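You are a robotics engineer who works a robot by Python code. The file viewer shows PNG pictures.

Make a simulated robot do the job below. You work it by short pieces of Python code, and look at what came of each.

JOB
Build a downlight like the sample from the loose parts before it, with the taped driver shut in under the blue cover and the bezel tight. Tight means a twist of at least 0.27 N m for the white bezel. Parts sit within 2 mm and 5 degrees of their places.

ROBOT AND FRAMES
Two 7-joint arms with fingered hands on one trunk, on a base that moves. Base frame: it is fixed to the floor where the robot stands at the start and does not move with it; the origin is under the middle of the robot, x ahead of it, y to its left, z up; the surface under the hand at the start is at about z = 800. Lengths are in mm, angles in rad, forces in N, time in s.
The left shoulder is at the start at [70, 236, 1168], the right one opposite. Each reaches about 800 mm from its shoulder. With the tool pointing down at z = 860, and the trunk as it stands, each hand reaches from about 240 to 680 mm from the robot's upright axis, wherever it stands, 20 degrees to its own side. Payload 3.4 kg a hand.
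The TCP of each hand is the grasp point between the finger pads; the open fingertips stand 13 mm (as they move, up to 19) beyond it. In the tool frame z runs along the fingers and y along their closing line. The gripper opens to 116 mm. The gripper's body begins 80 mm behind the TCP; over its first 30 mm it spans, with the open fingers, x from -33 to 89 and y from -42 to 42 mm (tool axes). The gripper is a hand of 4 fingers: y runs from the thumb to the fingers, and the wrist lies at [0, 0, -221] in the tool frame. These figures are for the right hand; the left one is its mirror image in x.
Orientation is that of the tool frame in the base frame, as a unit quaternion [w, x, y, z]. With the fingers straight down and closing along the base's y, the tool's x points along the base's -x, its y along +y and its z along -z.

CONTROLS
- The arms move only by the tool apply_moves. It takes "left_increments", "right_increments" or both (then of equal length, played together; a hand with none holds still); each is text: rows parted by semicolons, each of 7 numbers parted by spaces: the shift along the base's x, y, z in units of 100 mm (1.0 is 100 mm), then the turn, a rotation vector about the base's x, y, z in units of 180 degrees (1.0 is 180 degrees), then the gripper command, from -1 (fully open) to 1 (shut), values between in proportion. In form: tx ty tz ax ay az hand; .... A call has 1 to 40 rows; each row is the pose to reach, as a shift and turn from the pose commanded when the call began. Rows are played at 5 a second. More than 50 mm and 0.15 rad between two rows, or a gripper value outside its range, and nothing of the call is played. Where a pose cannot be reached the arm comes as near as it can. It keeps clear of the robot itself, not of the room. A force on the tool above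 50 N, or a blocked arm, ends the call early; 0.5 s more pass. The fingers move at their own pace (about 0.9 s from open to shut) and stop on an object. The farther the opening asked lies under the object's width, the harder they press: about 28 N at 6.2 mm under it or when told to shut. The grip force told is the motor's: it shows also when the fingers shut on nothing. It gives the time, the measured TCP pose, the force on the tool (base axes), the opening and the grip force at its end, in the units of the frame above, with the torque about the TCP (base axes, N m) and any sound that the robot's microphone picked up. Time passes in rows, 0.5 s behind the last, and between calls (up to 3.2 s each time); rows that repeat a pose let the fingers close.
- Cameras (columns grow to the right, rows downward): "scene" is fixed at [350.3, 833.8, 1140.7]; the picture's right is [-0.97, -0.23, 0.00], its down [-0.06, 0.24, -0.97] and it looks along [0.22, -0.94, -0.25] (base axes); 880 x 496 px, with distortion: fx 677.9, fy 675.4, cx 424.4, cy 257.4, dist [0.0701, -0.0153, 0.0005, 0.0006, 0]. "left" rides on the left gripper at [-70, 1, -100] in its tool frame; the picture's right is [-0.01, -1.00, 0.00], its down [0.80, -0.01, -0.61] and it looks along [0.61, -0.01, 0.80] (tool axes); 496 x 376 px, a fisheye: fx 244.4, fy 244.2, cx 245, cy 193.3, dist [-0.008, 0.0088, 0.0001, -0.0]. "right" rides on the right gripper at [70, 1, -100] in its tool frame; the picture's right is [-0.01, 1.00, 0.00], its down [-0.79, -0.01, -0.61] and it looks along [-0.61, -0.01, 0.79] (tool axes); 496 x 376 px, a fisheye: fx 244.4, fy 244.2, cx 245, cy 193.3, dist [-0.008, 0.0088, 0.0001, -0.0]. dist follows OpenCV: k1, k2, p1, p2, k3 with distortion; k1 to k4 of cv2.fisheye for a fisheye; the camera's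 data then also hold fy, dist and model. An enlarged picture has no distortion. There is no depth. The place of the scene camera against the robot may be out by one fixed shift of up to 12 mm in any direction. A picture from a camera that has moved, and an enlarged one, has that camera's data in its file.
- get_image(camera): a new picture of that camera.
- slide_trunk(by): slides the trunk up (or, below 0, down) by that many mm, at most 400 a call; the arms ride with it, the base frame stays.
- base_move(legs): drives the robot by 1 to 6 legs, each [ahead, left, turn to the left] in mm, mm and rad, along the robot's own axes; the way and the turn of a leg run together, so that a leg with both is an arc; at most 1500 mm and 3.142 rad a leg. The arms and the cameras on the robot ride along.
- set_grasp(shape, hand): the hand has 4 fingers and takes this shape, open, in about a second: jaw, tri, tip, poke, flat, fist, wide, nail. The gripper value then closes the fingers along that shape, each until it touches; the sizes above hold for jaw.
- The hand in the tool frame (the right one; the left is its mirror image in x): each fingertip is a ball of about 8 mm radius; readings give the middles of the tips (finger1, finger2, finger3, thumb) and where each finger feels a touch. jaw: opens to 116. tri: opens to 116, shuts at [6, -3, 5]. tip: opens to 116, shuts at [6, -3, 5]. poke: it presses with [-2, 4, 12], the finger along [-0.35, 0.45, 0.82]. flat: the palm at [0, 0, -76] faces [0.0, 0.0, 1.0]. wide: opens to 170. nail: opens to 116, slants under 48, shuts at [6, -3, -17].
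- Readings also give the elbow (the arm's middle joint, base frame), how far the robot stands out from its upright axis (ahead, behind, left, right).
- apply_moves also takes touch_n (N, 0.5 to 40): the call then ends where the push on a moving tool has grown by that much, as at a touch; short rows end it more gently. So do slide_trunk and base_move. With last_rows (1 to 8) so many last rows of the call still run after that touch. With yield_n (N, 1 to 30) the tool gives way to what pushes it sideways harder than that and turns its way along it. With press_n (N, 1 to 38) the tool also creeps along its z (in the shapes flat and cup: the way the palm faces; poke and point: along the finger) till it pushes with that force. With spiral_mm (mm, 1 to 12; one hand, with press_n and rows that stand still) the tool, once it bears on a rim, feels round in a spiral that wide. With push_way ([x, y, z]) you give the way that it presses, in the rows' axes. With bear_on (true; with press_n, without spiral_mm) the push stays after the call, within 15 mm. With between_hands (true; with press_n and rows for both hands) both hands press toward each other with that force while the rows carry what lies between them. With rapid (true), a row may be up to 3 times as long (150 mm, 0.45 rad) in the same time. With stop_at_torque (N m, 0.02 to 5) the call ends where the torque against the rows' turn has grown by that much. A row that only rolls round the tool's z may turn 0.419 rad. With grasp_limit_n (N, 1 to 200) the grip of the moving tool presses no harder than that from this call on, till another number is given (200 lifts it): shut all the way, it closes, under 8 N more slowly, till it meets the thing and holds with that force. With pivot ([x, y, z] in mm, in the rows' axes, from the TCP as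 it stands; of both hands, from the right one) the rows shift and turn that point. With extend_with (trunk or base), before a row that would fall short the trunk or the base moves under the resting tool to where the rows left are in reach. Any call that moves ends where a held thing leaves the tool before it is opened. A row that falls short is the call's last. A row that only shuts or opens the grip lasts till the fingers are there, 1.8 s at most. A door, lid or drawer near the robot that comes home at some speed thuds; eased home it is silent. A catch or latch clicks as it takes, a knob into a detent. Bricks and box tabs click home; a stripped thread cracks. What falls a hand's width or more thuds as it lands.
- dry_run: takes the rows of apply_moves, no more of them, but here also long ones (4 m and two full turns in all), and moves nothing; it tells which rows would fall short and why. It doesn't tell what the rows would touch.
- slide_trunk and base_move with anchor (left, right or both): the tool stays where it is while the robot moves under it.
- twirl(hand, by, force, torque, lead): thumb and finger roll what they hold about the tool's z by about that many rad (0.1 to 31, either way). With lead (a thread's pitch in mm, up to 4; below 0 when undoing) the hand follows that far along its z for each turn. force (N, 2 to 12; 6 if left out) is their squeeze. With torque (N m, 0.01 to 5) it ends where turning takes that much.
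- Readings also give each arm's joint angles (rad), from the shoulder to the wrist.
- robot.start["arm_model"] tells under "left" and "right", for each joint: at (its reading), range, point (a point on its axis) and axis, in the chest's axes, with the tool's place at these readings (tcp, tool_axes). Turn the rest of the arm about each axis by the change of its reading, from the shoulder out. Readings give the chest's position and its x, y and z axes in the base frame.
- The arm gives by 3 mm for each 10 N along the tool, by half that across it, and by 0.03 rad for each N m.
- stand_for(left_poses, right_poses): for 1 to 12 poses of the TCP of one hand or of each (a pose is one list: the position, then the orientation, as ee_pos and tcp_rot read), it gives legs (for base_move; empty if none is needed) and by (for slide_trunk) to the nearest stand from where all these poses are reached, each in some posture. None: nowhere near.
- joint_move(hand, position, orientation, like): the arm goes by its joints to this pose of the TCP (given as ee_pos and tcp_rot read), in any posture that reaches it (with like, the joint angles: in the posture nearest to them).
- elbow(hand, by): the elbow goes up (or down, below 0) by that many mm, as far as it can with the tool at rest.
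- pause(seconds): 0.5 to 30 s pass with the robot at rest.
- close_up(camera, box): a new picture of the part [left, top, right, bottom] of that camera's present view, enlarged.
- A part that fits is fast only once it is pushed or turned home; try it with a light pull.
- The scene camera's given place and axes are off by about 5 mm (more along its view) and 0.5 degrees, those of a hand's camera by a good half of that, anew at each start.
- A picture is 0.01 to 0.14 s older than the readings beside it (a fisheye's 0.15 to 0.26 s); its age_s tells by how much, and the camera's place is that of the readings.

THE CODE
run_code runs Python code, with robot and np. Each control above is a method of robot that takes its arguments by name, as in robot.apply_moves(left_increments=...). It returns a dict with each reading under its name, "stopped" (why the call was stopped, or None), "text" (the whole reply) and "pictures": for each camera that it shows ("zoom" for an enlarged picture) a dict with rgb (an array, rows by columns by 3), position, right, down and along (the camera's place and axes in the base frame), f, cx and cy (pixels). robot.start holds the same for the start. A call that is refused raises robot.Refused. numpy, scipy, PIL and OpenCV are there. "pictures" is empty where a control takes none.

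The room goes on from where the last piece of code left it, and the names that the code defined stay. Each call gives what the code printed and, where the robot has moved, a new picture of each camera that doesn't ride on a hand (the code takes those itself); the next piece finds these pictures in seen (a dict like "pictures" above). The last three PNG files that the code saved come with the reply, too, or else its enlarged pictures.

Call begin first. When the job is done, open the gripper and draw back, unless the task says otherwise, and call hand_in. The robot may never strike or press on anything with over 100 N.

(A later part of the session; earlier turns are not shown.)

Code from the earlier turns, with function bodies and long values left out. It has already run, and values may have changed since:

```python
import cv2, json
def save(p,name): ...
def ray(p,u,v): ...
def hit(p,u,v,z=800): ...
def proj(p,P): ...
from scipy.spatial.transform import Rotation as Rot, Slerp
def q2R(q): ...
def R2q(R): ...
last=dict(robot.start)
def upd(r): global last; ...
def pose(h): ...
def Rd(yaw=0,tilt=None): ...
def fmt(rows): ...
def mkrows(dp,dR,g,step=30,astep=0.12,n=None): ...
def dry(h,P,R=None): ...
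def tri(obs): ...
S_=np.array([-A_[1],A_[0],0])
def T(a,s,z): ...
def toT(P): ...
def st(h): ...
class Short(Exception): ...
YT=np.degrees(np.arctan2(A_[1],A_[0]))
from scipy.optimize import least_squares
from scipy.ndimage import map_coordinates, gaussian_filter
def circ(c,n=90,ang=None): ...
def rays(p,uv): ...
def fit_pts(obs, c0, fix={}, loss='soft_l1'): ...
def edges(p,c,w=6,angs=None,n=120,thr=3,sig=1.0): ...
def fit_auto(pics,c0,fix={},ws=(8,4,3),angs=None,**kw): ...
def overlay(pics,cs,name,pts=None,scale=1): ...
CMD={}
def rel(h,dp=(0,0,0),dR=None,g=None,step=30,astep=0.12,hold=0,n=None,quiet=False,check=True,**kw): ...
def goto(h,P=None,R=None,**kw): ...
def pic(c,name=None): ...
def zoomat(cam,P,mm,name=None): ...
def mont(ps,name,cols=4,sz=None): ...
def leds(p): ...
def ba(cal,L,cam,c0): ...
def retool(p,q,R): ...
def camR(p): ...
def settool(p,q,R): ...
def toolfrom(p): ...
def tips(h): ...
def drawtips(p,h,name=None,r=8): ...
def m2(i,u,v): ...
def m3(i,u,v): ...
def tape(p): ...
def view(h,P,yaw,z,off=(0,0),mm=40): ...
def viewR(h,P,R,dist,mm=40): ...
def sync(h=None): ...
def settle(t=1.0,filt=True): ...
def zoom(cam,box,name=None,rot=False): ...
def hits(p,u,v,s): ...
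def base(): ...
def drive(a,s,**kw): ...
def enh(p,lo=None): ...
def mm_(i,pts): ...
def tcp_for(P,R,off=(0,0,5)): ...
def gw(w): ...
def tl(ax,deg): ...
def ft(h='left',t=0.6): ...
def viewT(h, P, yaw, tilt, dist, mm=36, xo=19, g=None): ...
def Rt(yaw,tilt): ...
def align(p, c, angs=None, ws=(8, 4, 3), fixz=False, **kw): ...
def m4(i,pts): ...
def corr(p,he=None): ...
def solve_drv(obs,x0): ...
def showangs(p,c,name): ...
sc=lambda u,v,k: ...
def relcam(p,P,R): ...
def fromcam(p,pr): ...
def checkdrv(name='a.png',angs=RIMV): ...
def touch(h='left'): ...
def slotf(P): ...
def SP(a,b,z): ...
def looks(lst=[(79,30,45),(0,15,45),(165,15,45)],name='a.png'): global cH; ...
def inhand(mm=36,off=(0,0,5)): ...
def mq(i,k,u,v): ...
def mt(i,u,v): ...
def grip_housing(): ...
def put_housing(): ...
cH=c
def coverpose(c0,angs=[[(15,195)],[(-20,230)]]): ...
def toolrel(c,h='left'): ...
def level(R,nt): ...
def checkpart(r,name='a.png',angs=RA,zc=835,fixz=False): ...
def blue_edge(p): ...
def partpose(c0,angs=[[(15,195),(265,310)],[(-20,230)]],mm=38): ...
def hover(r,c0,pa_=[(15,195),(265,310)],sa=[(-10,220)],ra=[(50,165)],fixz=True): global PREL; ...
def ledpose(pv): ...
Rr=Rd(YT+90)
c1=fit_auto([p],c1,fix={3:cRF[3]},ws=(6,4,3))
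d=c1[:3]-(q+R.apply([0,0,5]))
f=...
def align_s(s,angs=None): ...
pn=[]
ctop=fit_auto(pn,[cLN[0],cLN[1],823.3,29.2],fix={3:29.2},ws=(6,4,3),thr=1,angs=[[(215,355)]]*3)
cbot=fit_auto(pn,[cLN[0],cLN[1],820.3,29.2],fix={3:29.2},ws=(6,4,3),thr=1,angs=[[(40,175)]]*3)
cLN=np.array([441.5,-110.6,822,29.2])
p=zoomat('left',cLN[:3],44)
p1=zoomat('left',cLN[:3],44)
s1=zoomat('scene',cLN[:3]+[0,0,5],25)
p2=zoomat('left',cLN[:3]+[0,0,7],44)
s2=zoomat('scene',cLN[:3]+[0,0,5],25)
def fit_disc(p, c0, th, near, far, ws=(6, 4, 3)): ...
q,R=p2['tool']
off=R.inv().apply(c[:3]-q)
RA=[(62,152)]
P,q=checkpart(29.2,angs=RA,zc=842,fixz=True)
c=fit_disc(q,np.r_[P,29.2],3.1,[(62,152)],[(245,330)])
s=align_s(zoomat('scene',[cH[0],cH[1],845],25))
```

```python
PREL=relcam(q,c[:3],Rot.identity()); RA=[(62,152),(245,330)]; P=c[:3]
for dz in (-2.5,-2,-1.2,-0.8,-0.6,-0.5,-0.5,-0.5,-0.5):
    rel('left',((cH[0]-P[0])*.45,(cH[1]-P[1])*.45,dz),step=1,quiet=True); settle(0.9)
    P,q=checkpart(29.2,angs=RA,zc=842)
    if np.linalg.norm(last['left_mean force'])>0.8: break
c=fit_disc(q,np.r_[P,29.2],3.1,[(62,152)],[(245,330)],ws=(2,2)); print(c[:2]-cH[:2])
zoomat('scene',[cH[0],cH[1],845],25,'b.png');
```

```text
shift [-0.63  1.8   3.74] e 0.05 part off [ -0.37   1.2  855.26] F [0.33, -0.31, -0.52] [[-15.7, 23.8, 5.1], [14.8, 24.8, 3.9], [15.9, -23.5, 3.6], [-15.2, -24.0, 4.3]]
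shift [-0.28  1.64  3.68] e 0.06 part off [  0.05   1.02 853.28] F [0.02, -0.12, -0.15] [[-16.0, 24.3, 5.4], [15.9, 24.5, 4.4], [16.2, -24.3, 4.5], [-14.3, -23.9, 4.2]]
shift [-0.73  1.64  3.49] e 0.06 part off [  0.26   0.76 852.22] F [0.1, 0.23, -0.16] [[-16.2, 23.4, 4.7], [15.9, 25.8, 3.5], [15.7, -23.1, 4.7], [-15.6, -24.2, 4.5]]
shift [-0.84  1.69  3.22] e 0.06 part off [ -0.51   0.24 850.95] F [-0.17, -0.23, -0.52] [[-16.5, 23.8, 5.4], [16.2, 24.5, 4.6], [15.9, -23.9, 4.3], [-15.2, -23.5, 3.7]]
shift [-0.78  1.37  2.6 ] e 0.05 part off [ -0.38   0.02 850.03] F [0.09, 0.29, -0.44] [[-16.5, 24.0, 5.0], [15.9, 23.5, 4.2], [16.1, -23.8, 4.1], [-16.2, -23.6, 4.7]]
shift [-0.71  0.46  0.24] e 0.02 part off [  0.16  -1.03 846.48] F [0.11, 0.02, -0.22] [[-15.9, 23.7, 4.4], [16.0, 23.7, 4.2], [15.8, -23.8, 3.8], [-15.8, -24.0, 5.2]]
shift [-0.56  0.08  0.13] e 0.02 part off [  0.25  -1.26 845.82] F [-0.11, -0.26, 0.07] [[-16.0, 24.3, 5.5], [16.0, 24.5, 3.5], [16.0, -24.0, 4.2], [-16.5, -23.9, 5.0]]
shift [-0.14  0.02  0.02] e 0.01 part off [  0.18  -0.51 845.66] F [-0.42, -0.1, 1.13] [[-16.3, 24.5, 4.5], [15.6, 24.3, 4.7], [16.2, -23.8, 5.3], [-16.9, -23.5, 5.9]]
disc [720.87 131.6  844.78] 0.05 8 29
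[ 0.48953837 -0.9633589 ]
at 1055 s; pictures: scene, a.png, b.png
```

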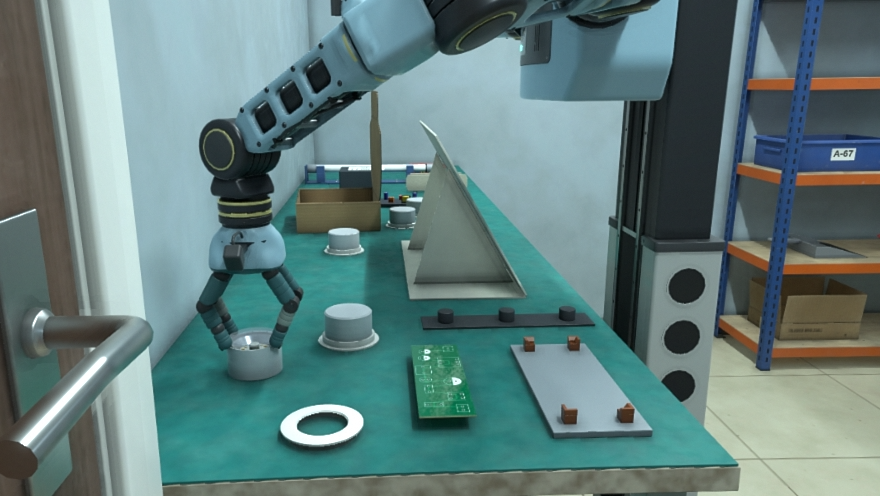

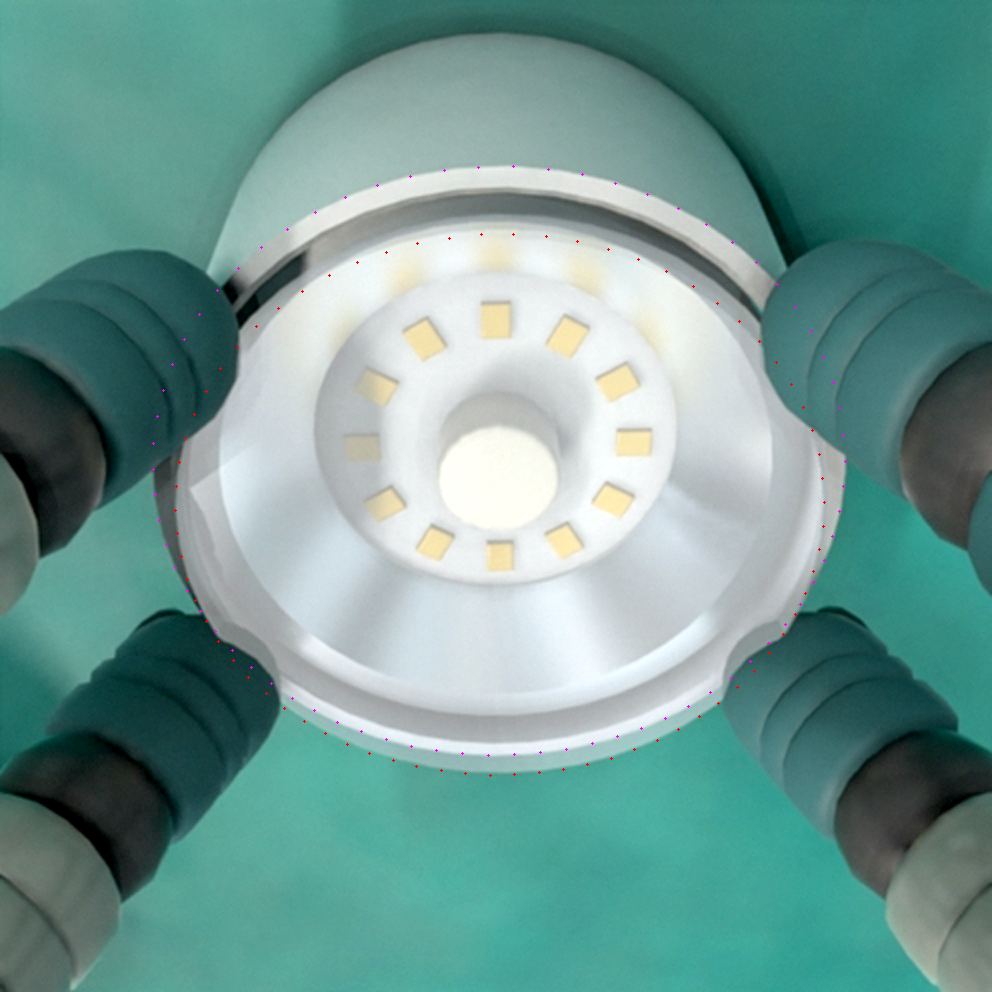

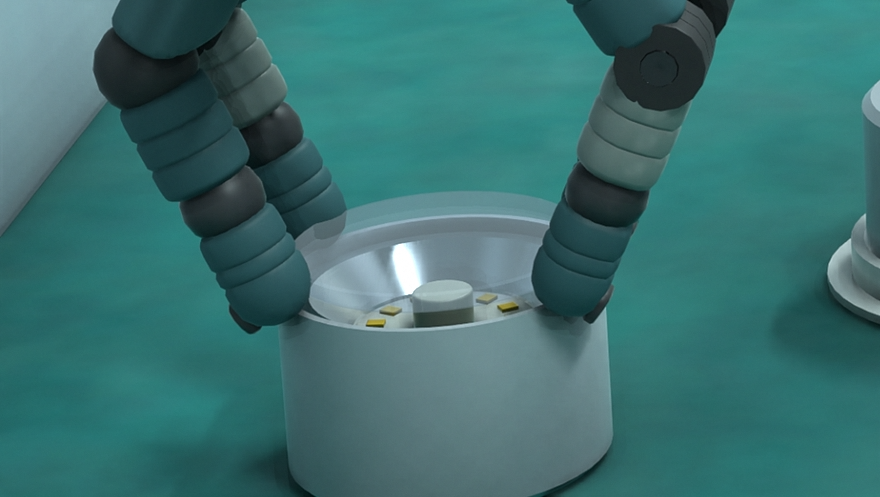

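```python
for i in range(3):
    rel('left',((cH[0]-P[0])*.5,(cH[1]-P[1])*.5,0.1),quiet=True); settle(0.9)
    P,q=checkpart(29.2,angs=RA,zc=842)
    if np.hypot(*(P[:2]-cH[:2]))<0.3: break
r=rel('left',g=gw(62),hold=3); settle(0.5)
rel('left',(0,0,40),step=6,quiet=True)
pv=looks()
s=align_s(zoomat('scene',[cH[0],cH[1],838],20)); overlay([s],[],'b.png',scale=1.5)
```

```text
shift [-0.08 -0.12 -0.09] e 0.01 part off [  0.17  -0.55 845.51] F [0.18, -0.15, 0.9] [[-15.8, 23.9, 4.5], [15.5, 23.4, 5.2], [16.1, -24.0, 4.9], [-16.8, -24.3, 5.5]]
shift [0.19 0.54 0.57] e 0.02 part off [  0.07   0.25 846.03] F [-0.39, -0.17, 0.32] [[-15.9, 23.9, 4.6], [16.0, 24.2, 5.5], [15.4, -23.4, 5.0], [-15.8, -24.6, 5.7]]
left pos [721.5 133.2 851. ] z [ 0.001  0.004 -1.   ] y [-0.957 -0.29  -0.002] F [0.1, -0.7, -0.3] T [-0.01, -0.01, 0.01] w 61.2 gf 0.1 stop None
circle [720.43 131.91 840.14  32.1 ] T [727.7 -82.7 840.1] err 0.08 [75, 119, 64]
at 1075 s; pictures: scene, a.png, b.png
```

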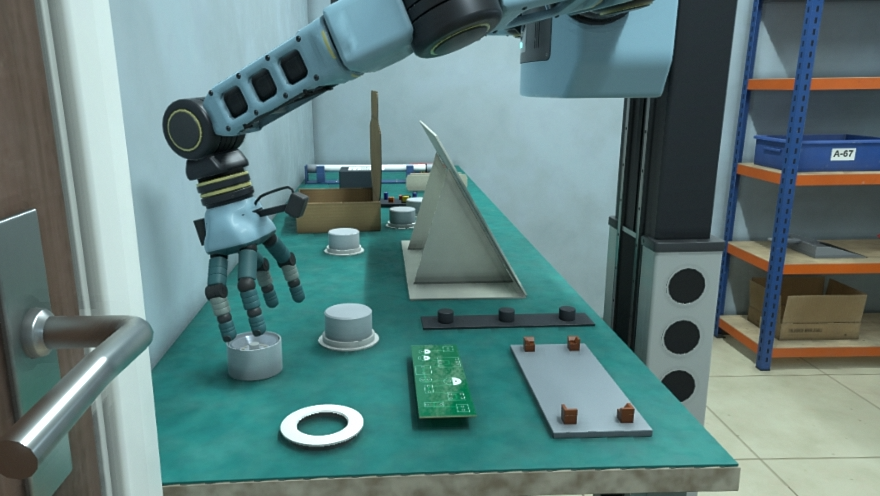

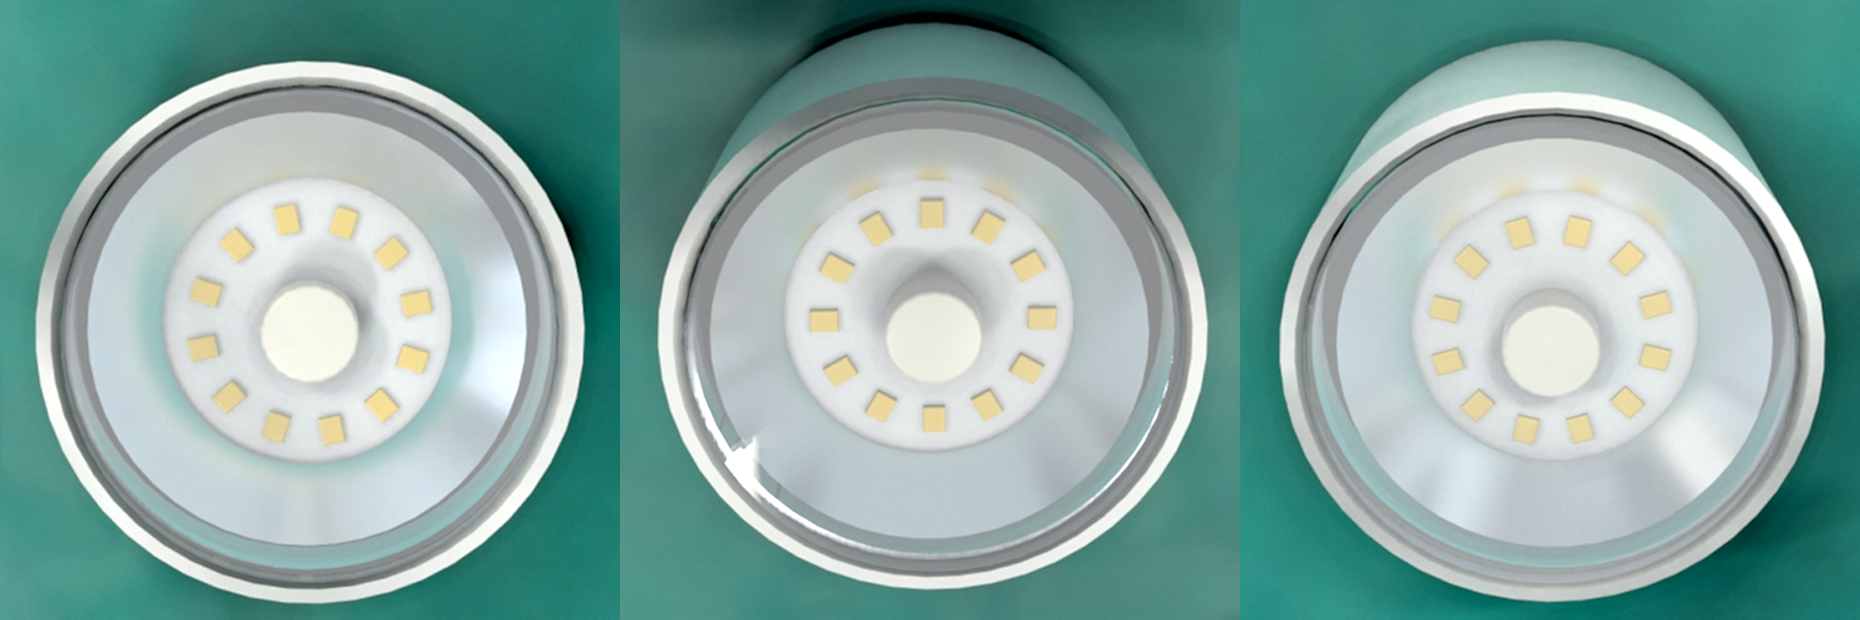

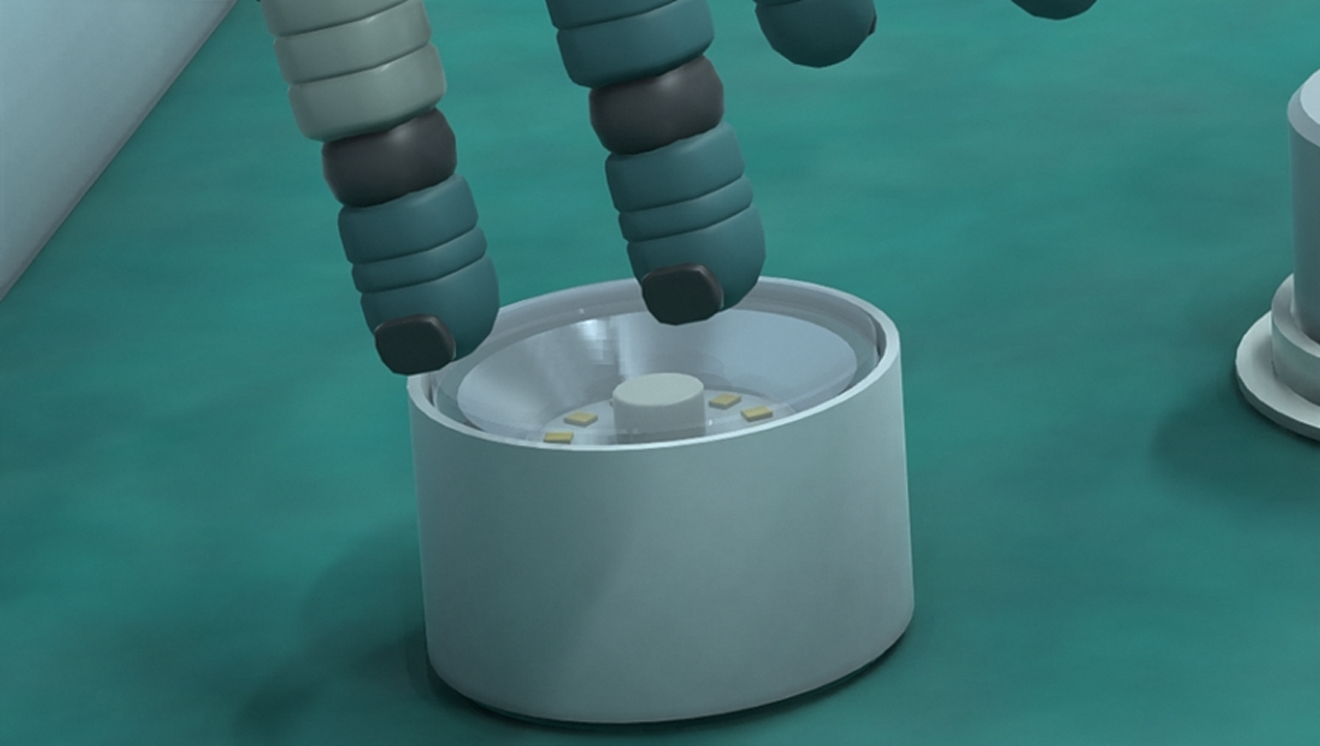

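```python
BZ=T(632,72,810)
goto('left',T(680,0,900),Rr,quiet=True,g=gw(90))
pz=[]
for yaw,z,off_ in [(90,880,(0,0)),(90,870,(45,0)),(90,860,(-40,0)),(170,870,(0,0))]:
    pz.append(view('left',BZ,yaw,z,off_,mm=52))
s=zoomat('scene',BZ,25); s2=zoomat('scene',T(624,-175,820),25)
cB=fit_auto(pz,list(BZ)+[40],ws=(25,10,5,4))
cBi=fit_auto(pz,list(cB[:3])+[26],ws=(10,5,4))
overlay(pz,[cB,cBi],'a.png'); overlay([s],[cB,cBi],'b.png',scale=1.5); overlay([s2],[],'c.png',scale=1.5)
```

```text
circle [585.39 255.2  809.98  41.1 ] T [634.2  74.5 810. ] err 0.31 [120, 94, 120, 120]
circle [585.39 255.24 809.03  25.43] T [634.3  74.5 809. ] err 0.33 [120, 98, 120, 113]
at 1089 s; pictures: scene, a.png, b.png, c.png
```

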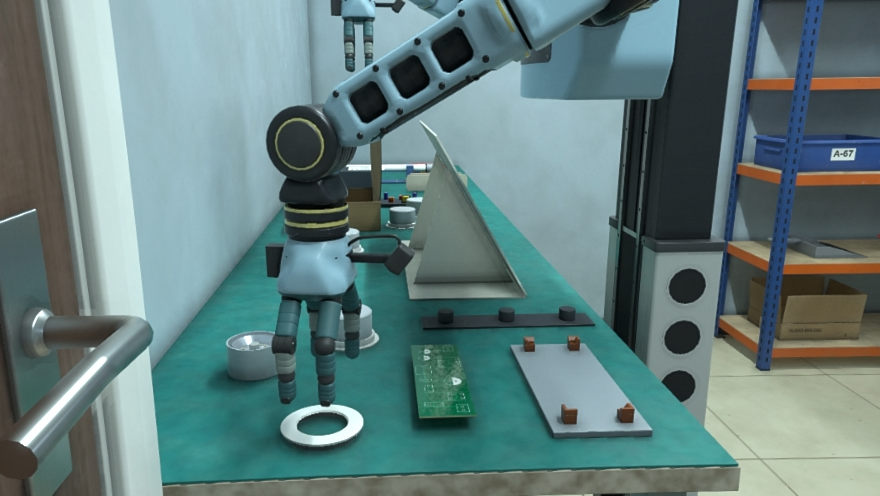

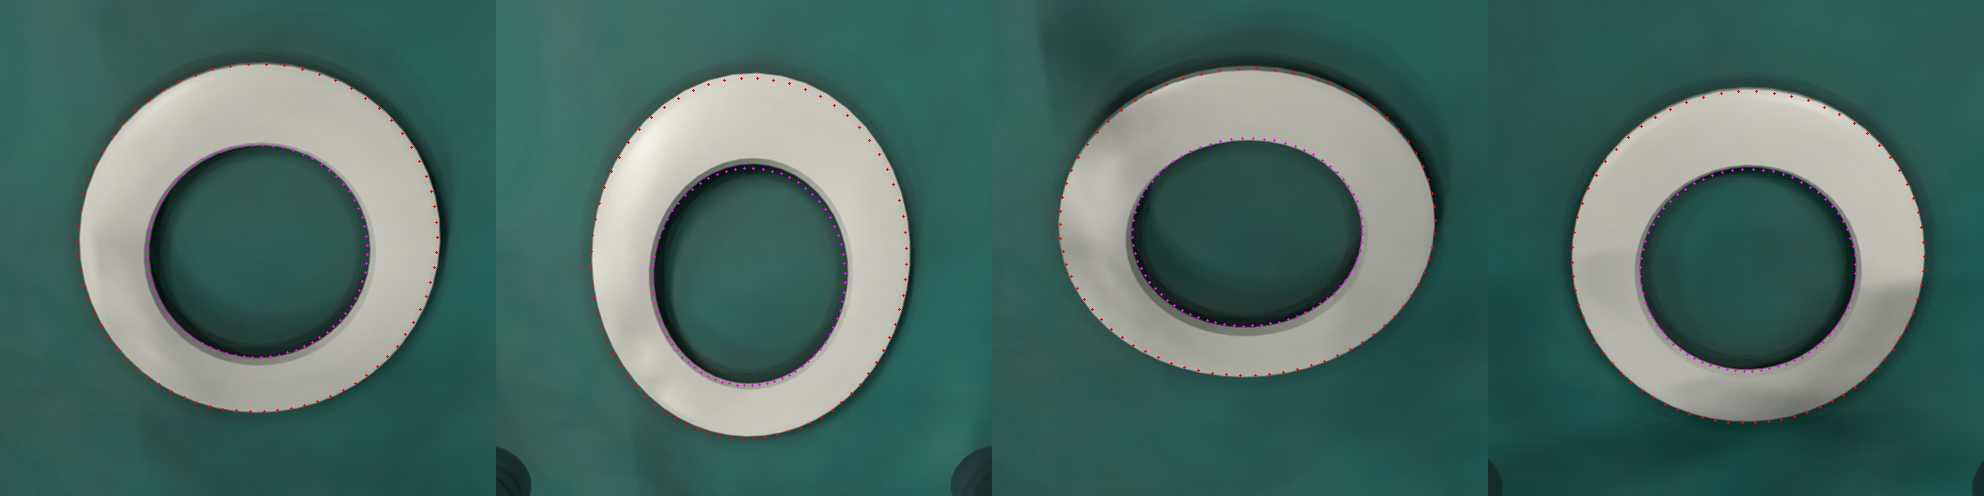

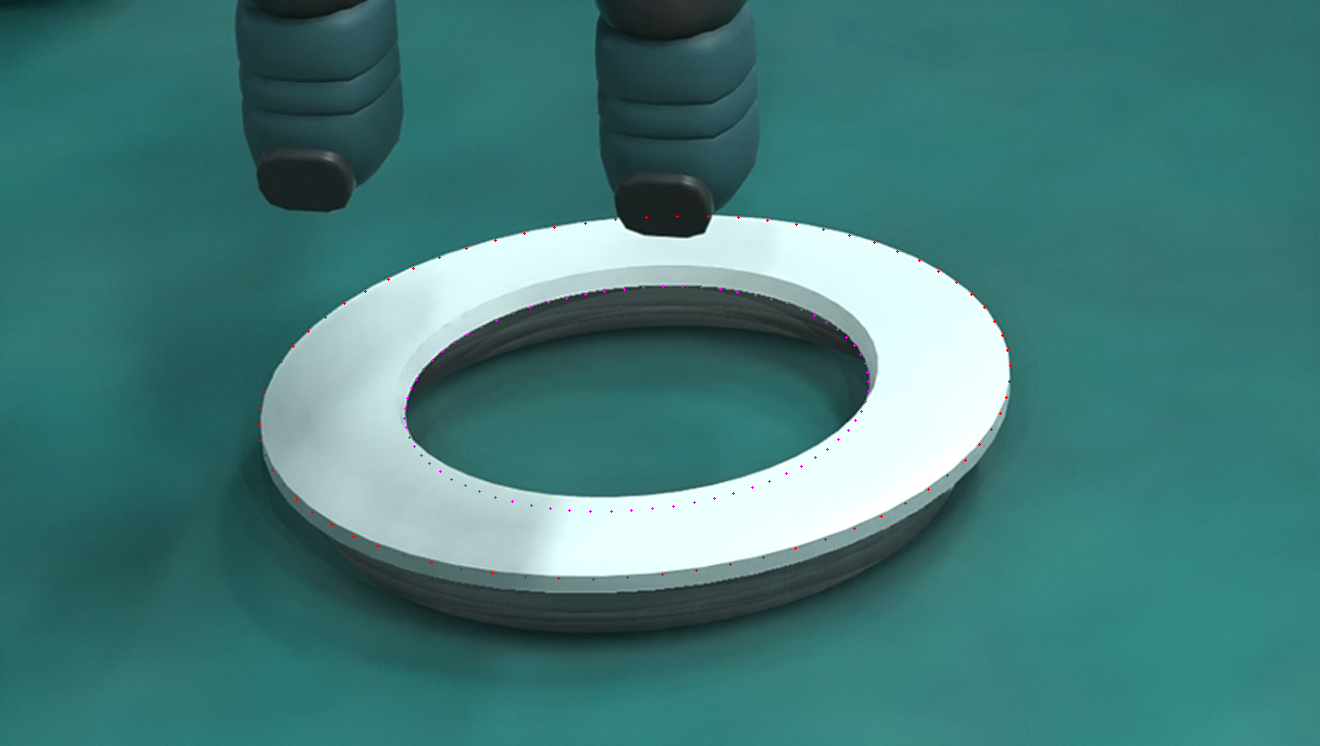

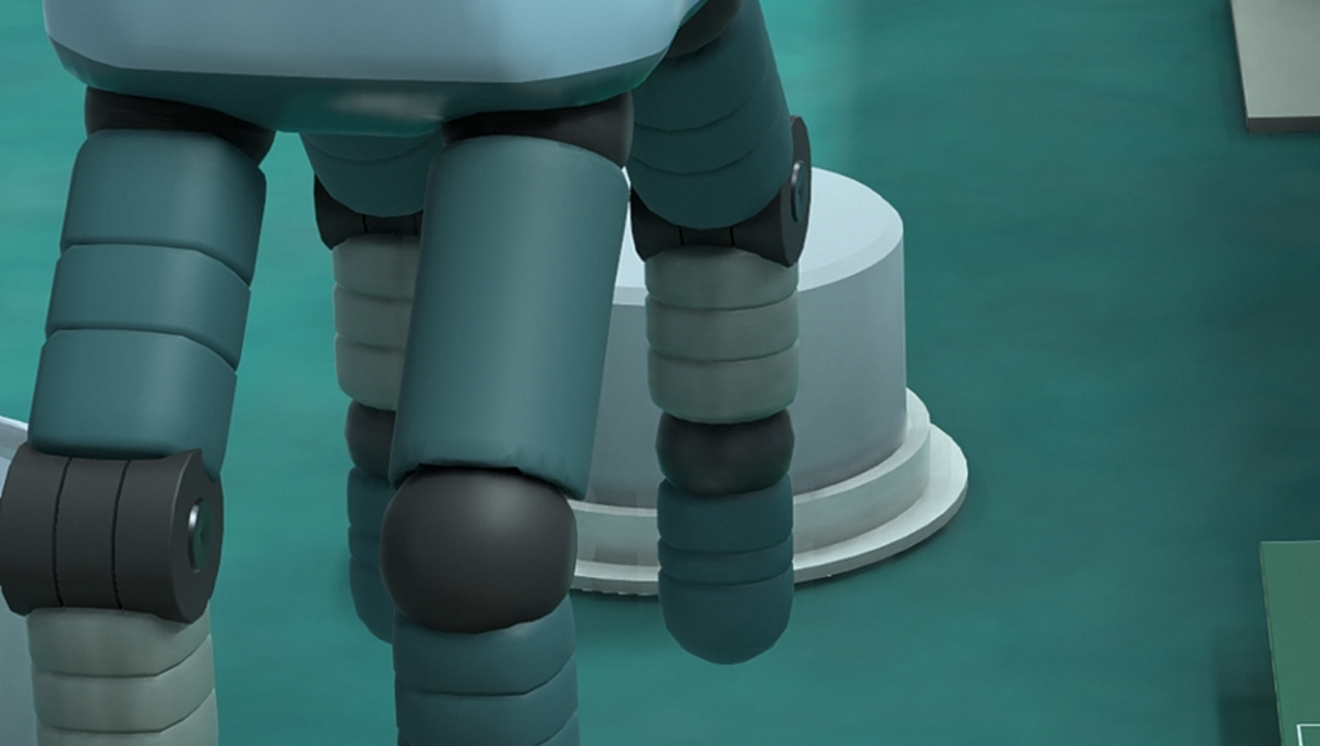

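```python
xl=ledpose(pv); LEDOFF=xl[:3]-[cH[0],cH[1],0]
Rb=Rd(YT+180)
goto('left',tcp_for([cB[0],cB[1],840],Rb),Rb,g=gw(82),step=10,quiet=True); settle(1.2)
goto('left',tcp_for([cB[0],cB[1],815],Rb),Rb,step=6,quiet=True); settle(1.2)
p=zoomat('left',cB[:3],56)
BA=[(155,240),(335,60),(95,118),(275,298)]
c1=fit_auto([p],[cB[0],cB[1],810,41.1],fix={3:41.1},ws=(8,4,3),angs=[BA]); q,R=p['tool']; d=c1[:3]-(q+R.apply([0,0,5])); print(d)
overlay([p],[c1],'c.png')
rel('left',(d[0]*.8,d[1]*.8,-3),quiet=True); settle(0.6)
for i in range(14):
    rel('left',(0,0,-0.6),quiet=True); f,_=ft()
    if f[2]>0.7: break
print(CMD['left'][0]+Rb.apply([0,0,5]),f,touch())
```

```text
[0, 0, 0]
Traceback (most recent call last):
  File "code101", line 2, in <module>
    xl=ledpose(pv); LEDOFF=xl[:3]-[cH[0],cH[1],0]
  File "code89", line 18, in ledpose
    best=min((least_squares(f,[cH[0],cH[1],829.5,0,0,ph_],loss='soft_l1') for ph_ in (0,0.17,0.35)),key=lambda s:s.cost)
  File "code89", line 18, in <genexpr>
    best=min((least_squares(f,[cH[0],cH[1],829.5,0,0,ph_],loss='soft_l1') for ph_ in (0,0.17,0.35)),key=lambda s:s.cost)
              ~~~~~~~~~~~~~^^^^^^^^^^^^^^^^^^^^^^^^^^^^^^^^^^^^^^^^^^^^^^
  File "code89", line 17, in f
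    return np.concatenate(o)
           ~~~~~~~~~~~~~~^^^
ValueError: need at least one array to concatenate
at 1089 s; pictures: none, as the robot has not moved
```

```python
def leds(p):
    im=gaussian_filter(p['rgb'].astype(float),(0.8,0.8,0)); y=(im[...,0]-im[...,2])/(im[...,0]+5)
    top=np.percentile(y,99.6); m=(y>0.6*top)&(im[...,0]>im[...,1])
    n,lab,stt,cen=cv2.connectedComponentsWithStats(m.astype(np.uint8))
    return np.array([cen[i] for i in range(1,n) if 60<stt[i,4]<900]).reshape(-1,2)
xl=ledpose(pv); LEDOFF=xl[:3]-[cH[0],cH[1],0]
Rb=Rd(YT+180)
goto('left',tcp_for([cB[0],cB[1],840],Rb),Rb,g=gw(82),step=10,quiet=True); settle(1.2)
goto('left',tcp_for([cB[0],cB[1],815],Rb),Rb,step=6,quiet=True); settle(1.2)
p=zoomat('left',cB[:3],56)
BA=[(155,240),(335,60)]
c1=fit_auto([p],[cB[0],cB[1],810,41.1],fix={3:41.1},ws=(8,4,3),angs=[BA]); q,R=p['tool']; d=c1[:3]-(q+R.apply([0,0,5])); print(d)
overlay([p],[c1],'c.png')
rel('left',(d[0]*.8,d[1]*.8,-3),quiet=True); settle(0.6)
for i in range(14):
    rel('left',(0,0,-0.6),quiet=True); f,_=ft()
    if f[2]>0.7: break
print(CMD['left'][0]+Rb.apply([0,0,5]),f,touch())
```

```text
[12, 12, 12]
LED ring [  0.    -0.14 829.25] tilt [-0.001 -0.001] res 0.07
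circle [585.12 254.98 810.25  41.1 ] T [633.9  74.3 810.3] err 0.01 [58]
[-0.27986279 -0.30967327 -4.77853001]
[585.01437656 254.96302045 807.132     ] [-0.09 -0.57  1.16] [None, None, [18.4, -54.2, 11.1], [-20.3, -53.5, 11.2]]
at 1104 s; pictures: scene, c.png
```

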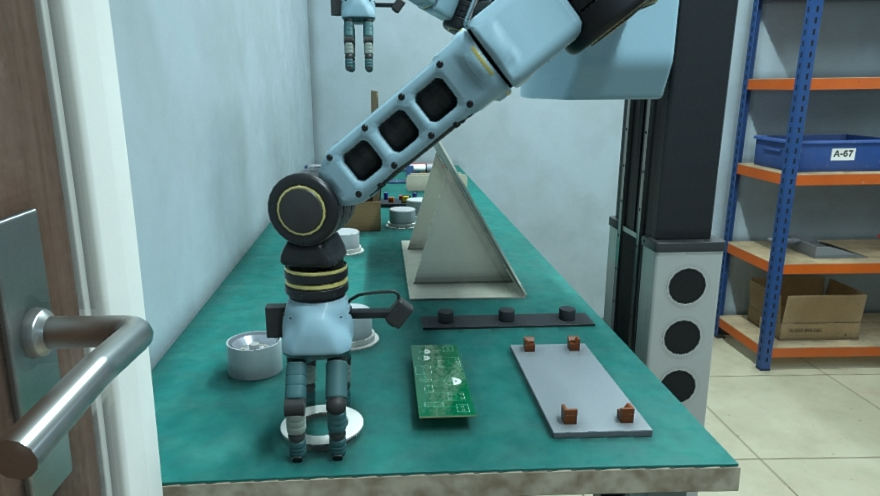

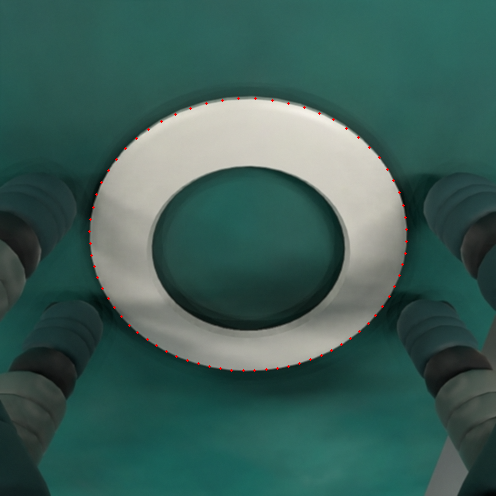

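```python
rel('left',(0,0,1.6),quiet=True); settle(0.6)
r=rel('left',g=gw(55),hold=6,grasp_limit_n=6); rel('left',hold=2,grasp_limit_n=12); print(last['left_fingertips'],last['left_mean force'])
rel('left',(0,0,12),step=2); settle(2); print(last['left_fingertips'],touch())
p=zoomat('left',cB[:3]+[0,0,12],56); s=align_s(zoomat('scene',cB[:3]+[0,0,15],25))
c=fit_auto([p],[cB[0],cB[1],822,41.1,0,0],fix={3:41.1},ws=(8,4,3),angs=[BA]); print(c[4:])
overlay([p,s],[c],'a.png')
```

```text
left pos [583.6 255.5 814.6] z [-0.001 -0.004 -1.   ] y [ 0.289 -0.957  0.004] F [-0.6, -0.7, 0.2] T [0.03, -0.02, 0.0] w 68.3 gf 5.8 stop None
   ! left_touch: [[-16.4, 36.9, 5.7], [16.2, 37.0, 4.7], [17.1, -37.9, 5.0], [-16.3, -37.4, 5.0]]
left pos [583.6 255.5 814.6] z [ 0.001 -0.004 -1.   ] y [ 0.289 -0.957  0.004] F [0.9, 0.6, 0.1] T [-0.01, 0.0, 0.01] w 66.2 gf 12.5 stop None
   ! left_touch: [[-16.8, 37.5, 5.4], [15.7, 37.1, 4.8], [17.2, -36.3, 5.2], [-16.6, -37.0, 4.6]]
[[-18.2, 42.6, 4.8], [19.1, 41.2, 5.1], [18.6, -42.1, 5.3], [-19.2, -41.1, 4.0]] [0.0, -0.08, 0.04]
left pos [584.1 255.9 826.4] z [ 0.001 -0.004 -1.   ] y [ 0.289 -0.957  0.004] F [-0.6, 0.1, 0.0] T [0.02, -0.01, 0.0] w 66.2 gf 11.7 stop None
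   ! left_touch: [[-16.6, 36.3, 4.6], [16.4, 37.4, 5.7], [16.8, -35.1, 4.4], [-16.9, -35.8, 4.2]]
[[-18.2, 42.6, 4.8], [19.1, 41.2, 5.1], [18.6, -42.1, 5.3], [-19.2, -41.1, 4.0]] [[-16.9, 37.0, 5.2], [16.6, 36.5, 4.8], [17.8, -36.5, 4.9], [-16.1, -36.4, 4.6]]
circle [585.32 255.19 822.    41.1    0.01   0.01] T [634.2  74.5 822. ] err 0.07 [58]
[0.00711172 0.0076419 ]
at 1112 s; pictures: scene, a.png
```

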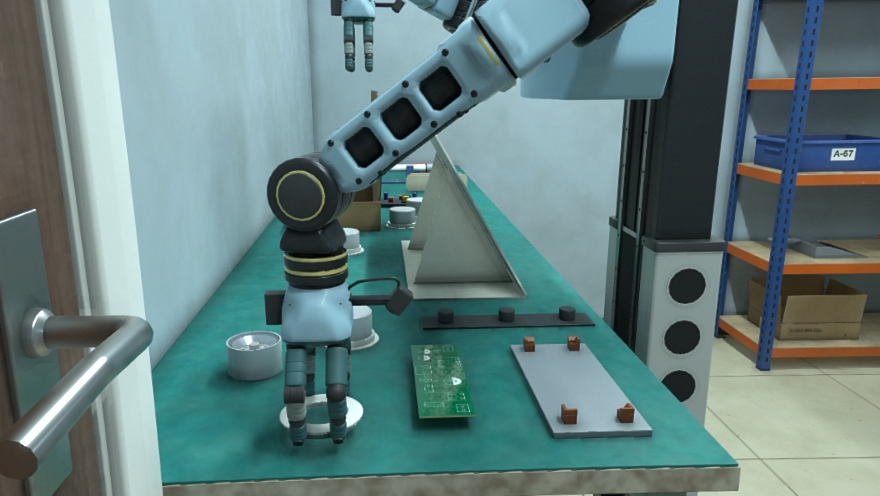

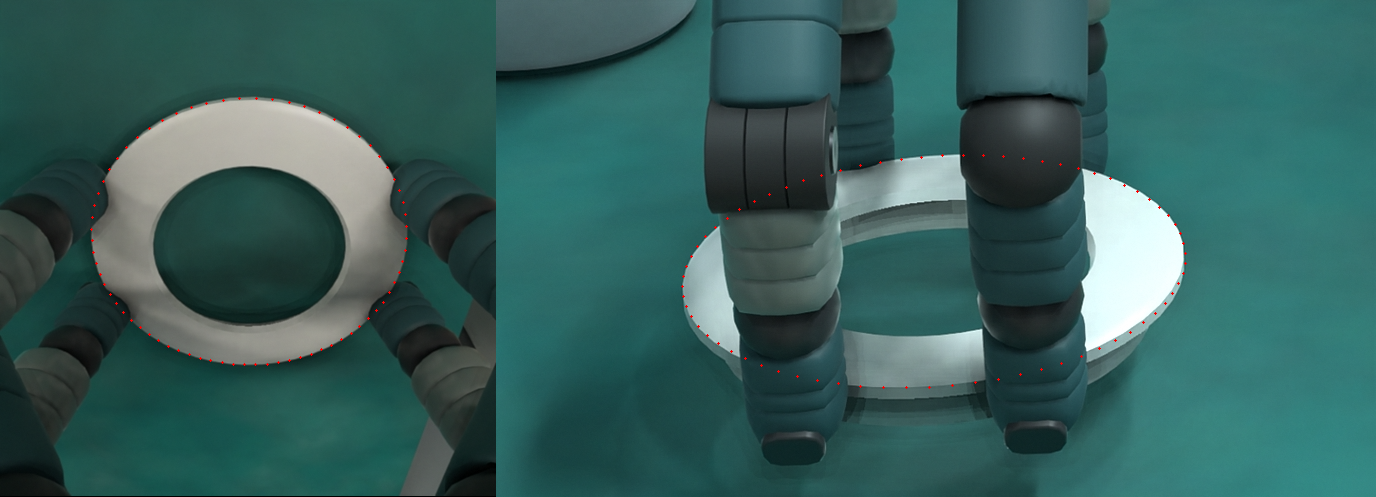

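```python
c=fit_auto([p],c[:4],fix={3:41.1},ws=(4,3),angs=[BA]); off,nt=toolrel(c); print(off)
PREL=relcam(p,c[:3],Rot.identity())
rel('left',(0,0,55),step=10,quiet=True)
Rb=Rd(YT+200)
goto('left',tcp_for([cH[0],cH[1],877],Rb,off),Rb,step=15,quiet=True)
goto('left',tcp_for([cH[0],cH[1],856],Rb,off),Rb,step=5); settle(1.2); print(last['left_joint angles'])
def led_align(p):
    l=leds(p)
    def f(x):
        P=circ([x[0],x[1],LEDOFF[2],13.54],ang=x[2]+np.arange(12)*np.pi/6); uv=proj(p,P)
        j=np.linalg.norm(l[:,None]-uv[None],axis=2).argmin(1); return (l-uv[j]).ravel()
    b=min((least_squares(f,[cH[0],cH[1],ph_],loss='soft_l1') for ph_ in (0,0.17,0.35)),key=lambda s:s.cost)
    return b.x[:2]-LEDOFF[:2],b.x[2],len(l),np.median(np.abs(b.fun))
def checkbz(name='a.png'):
    p=zoomat('left',[cH[0],cH[1],838],56); h,phs,n,e=led_align(p); P,_=fromcam(p,PREL)
    print('housing',(h-cH[:2]).round(2),'ph',np.degrees(phs).round(1),n,round(e,2),'bezel-housing',(P[:2]-h).round(2),P[2].round(2),'F',last.get('left_mean force'),'T',last['left_wrist_torque'])
    overlay([p],[np.r_[P,41.1],np.r_[h,LEDOFF[2],13.54],np.r_[h,801.5,32.1]],name,scale=1.6); return P,h
P,h=checkbz()
s=align_s(zoomat('scene',[cH[0],cH[1],840],25)); overlay([s],[np.r_[P,41.1],cH],'b.png',scale=1.5)
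```

```text
circle [585.11 255.2  822.5   41.1 ] T [634.   74.5 822.5] err 0.07 [58]
[0.32934565 0.01205254 3.37711964]
left pos [719.9 131.5 859.5] z [ 0.003  0.005 -1.   ] y [ 0.599 -0.8   -0.003] F [1.0, 0.1, -0.4] T [0.01, 0.02, 0.04] w 66.3 gf 11.4 stop None
   ! left_touch: [[-17.1, 37.1, 5.4], [15.5, 37.5, 5.2], [17.1, -36.0, 5.1], [-16.1, -36.0, 3.7]]
[1.365, 0.82, -1.88, 1.367, -1.632, 1.093, 2.498]
housing [-0.8  0.7] ph 17.9 8 0.08 bezel-housing [ 1.3  -0.68] 855.87 F [0.06, 0.14, -0.4] T [-0.02, -0.01, 0.01]
at 1120 s; pictures: scene, a.png, b.png
```

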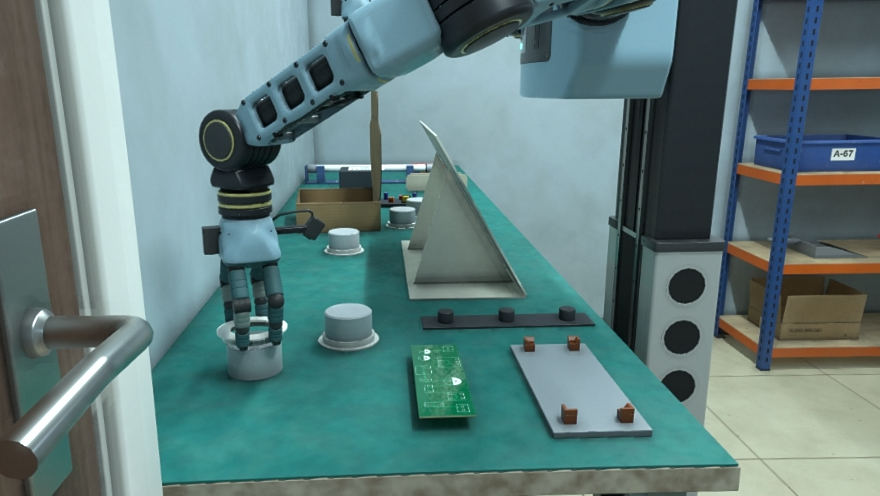

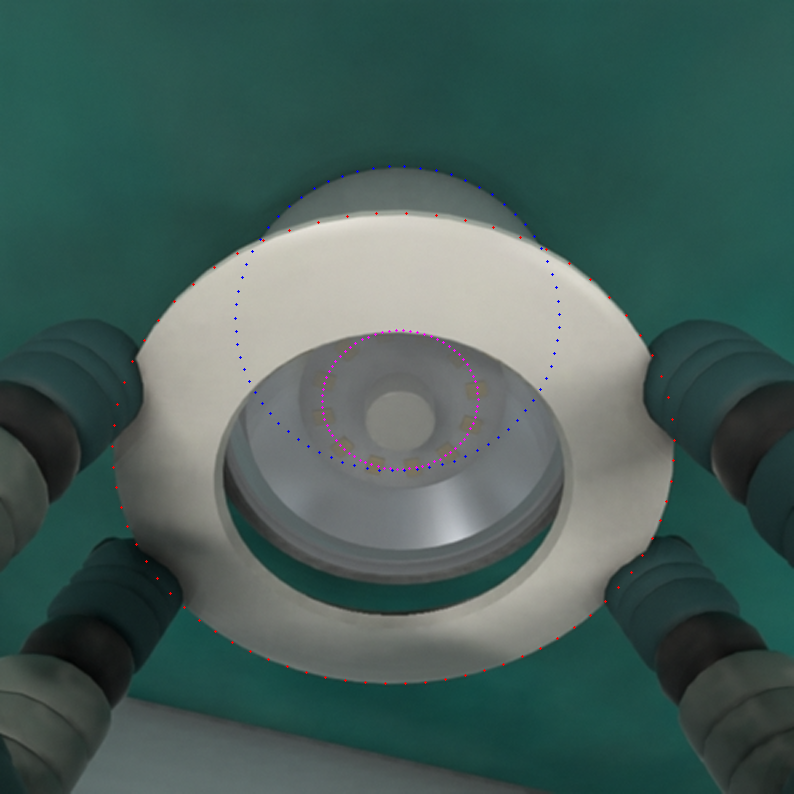

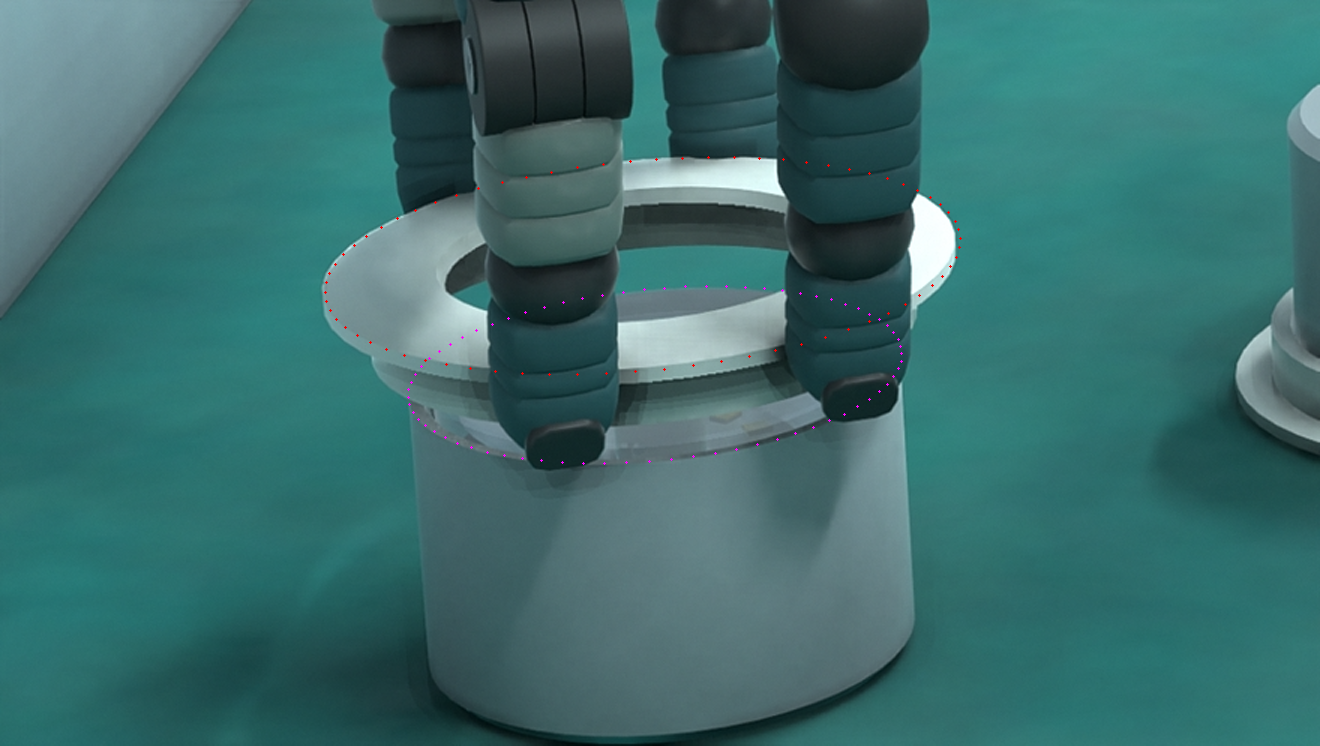

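```python
settle(1.0)
print(st('left'))
print(checkbz())
```

```text
left pos [719.9 131.5 859.5] z [ 0.003  0.005 -1.   ] y [ 0.599 -0.8   -0.003] F [0.3, -0.2, 0.3] T [0.02, 0.02, 0.01] w 66.3 gf 12.2 stop None
   ! left_touch: [[-17.5, 36.5, 5.2], [15.8, 36.8, 5.6], [17.5, -36.1, 5.4], [-16.3, -36.7, 4.6]]
None
housing [-0.8  0.7] ph 77.9 8 0.11 bezel-housing [ 1.3  -0.68] 855.87 F [-0.14, -0.31, -0.18] T [0.02, 0.02, 0.01]
(array([720.93004233, 131.93908163, 855.87257456]), array([719.62899625, 132.61446405]))
at 1121 s; pictures: scene, a.png
```

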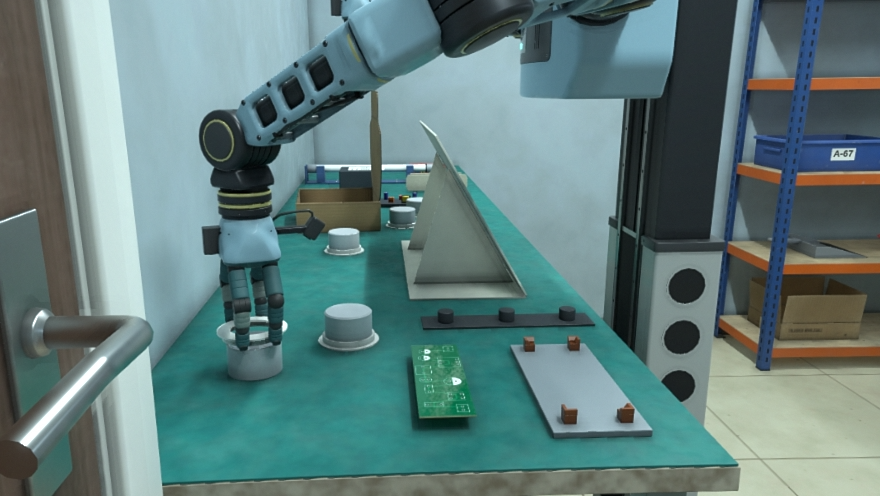

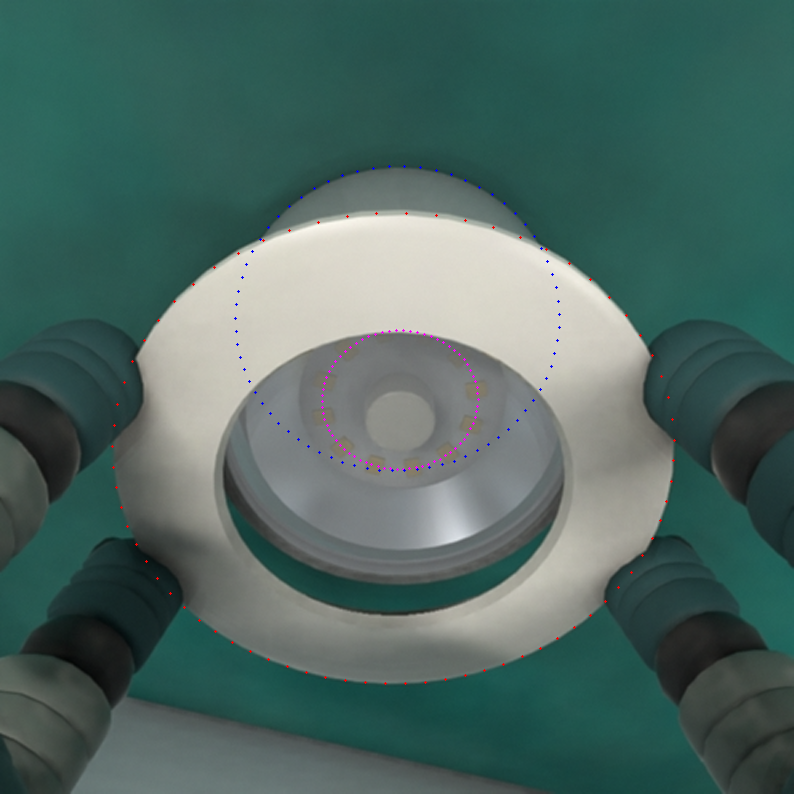

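```python
rel('left',(-1.3,0.68,-3.0),step=1.5); settle(1.0); st('left')
P,h=checkbz()
z=zoomat('scene',[cH[0],cH[1],835],60,'b.png')
```

```text
left pos [720.8 132.5 857. ] z [ 0.003  0.005 -1.   ] y [ 0.599 -0.8   -0.003] F [-0.2, -0.3, 0.0] T [0.02, -0.01, -0.02] w 67.3 gf 11.3 stop None
   ! left_touch: [[-17.4, 36.9, 5.7], [16.0, 37.7, 4.8], [16.9, -36.4, 5.5], [-15.0, -36.3, 4.9]]
left pos [720.9 132.4 857.1] z [ 0.003  0.005 -1.   ] y [ 0.599 -0.8   -0.003] F [-0.5, -0.6, 1.0] T [0.02, 0.04, -0.02] w 67.3 gf 12.2 stop None
   ! left_touch: [[-17.5, 36.5, 5.1], [16.5, 36.9, 5.2], [17.1, -36.3, 5.2], [-16.3, -35.9, 5.1]]
housing [-0.83  0.7 ] ph -102.0 10 0.07 bezel-housing [ 0.05 -0.23] 853.3 F [-0.23, -0.09, -0.34] T [0.02, 0.04, -0.02]
at 1123 s; pictures: scene, a.png, b.png
```

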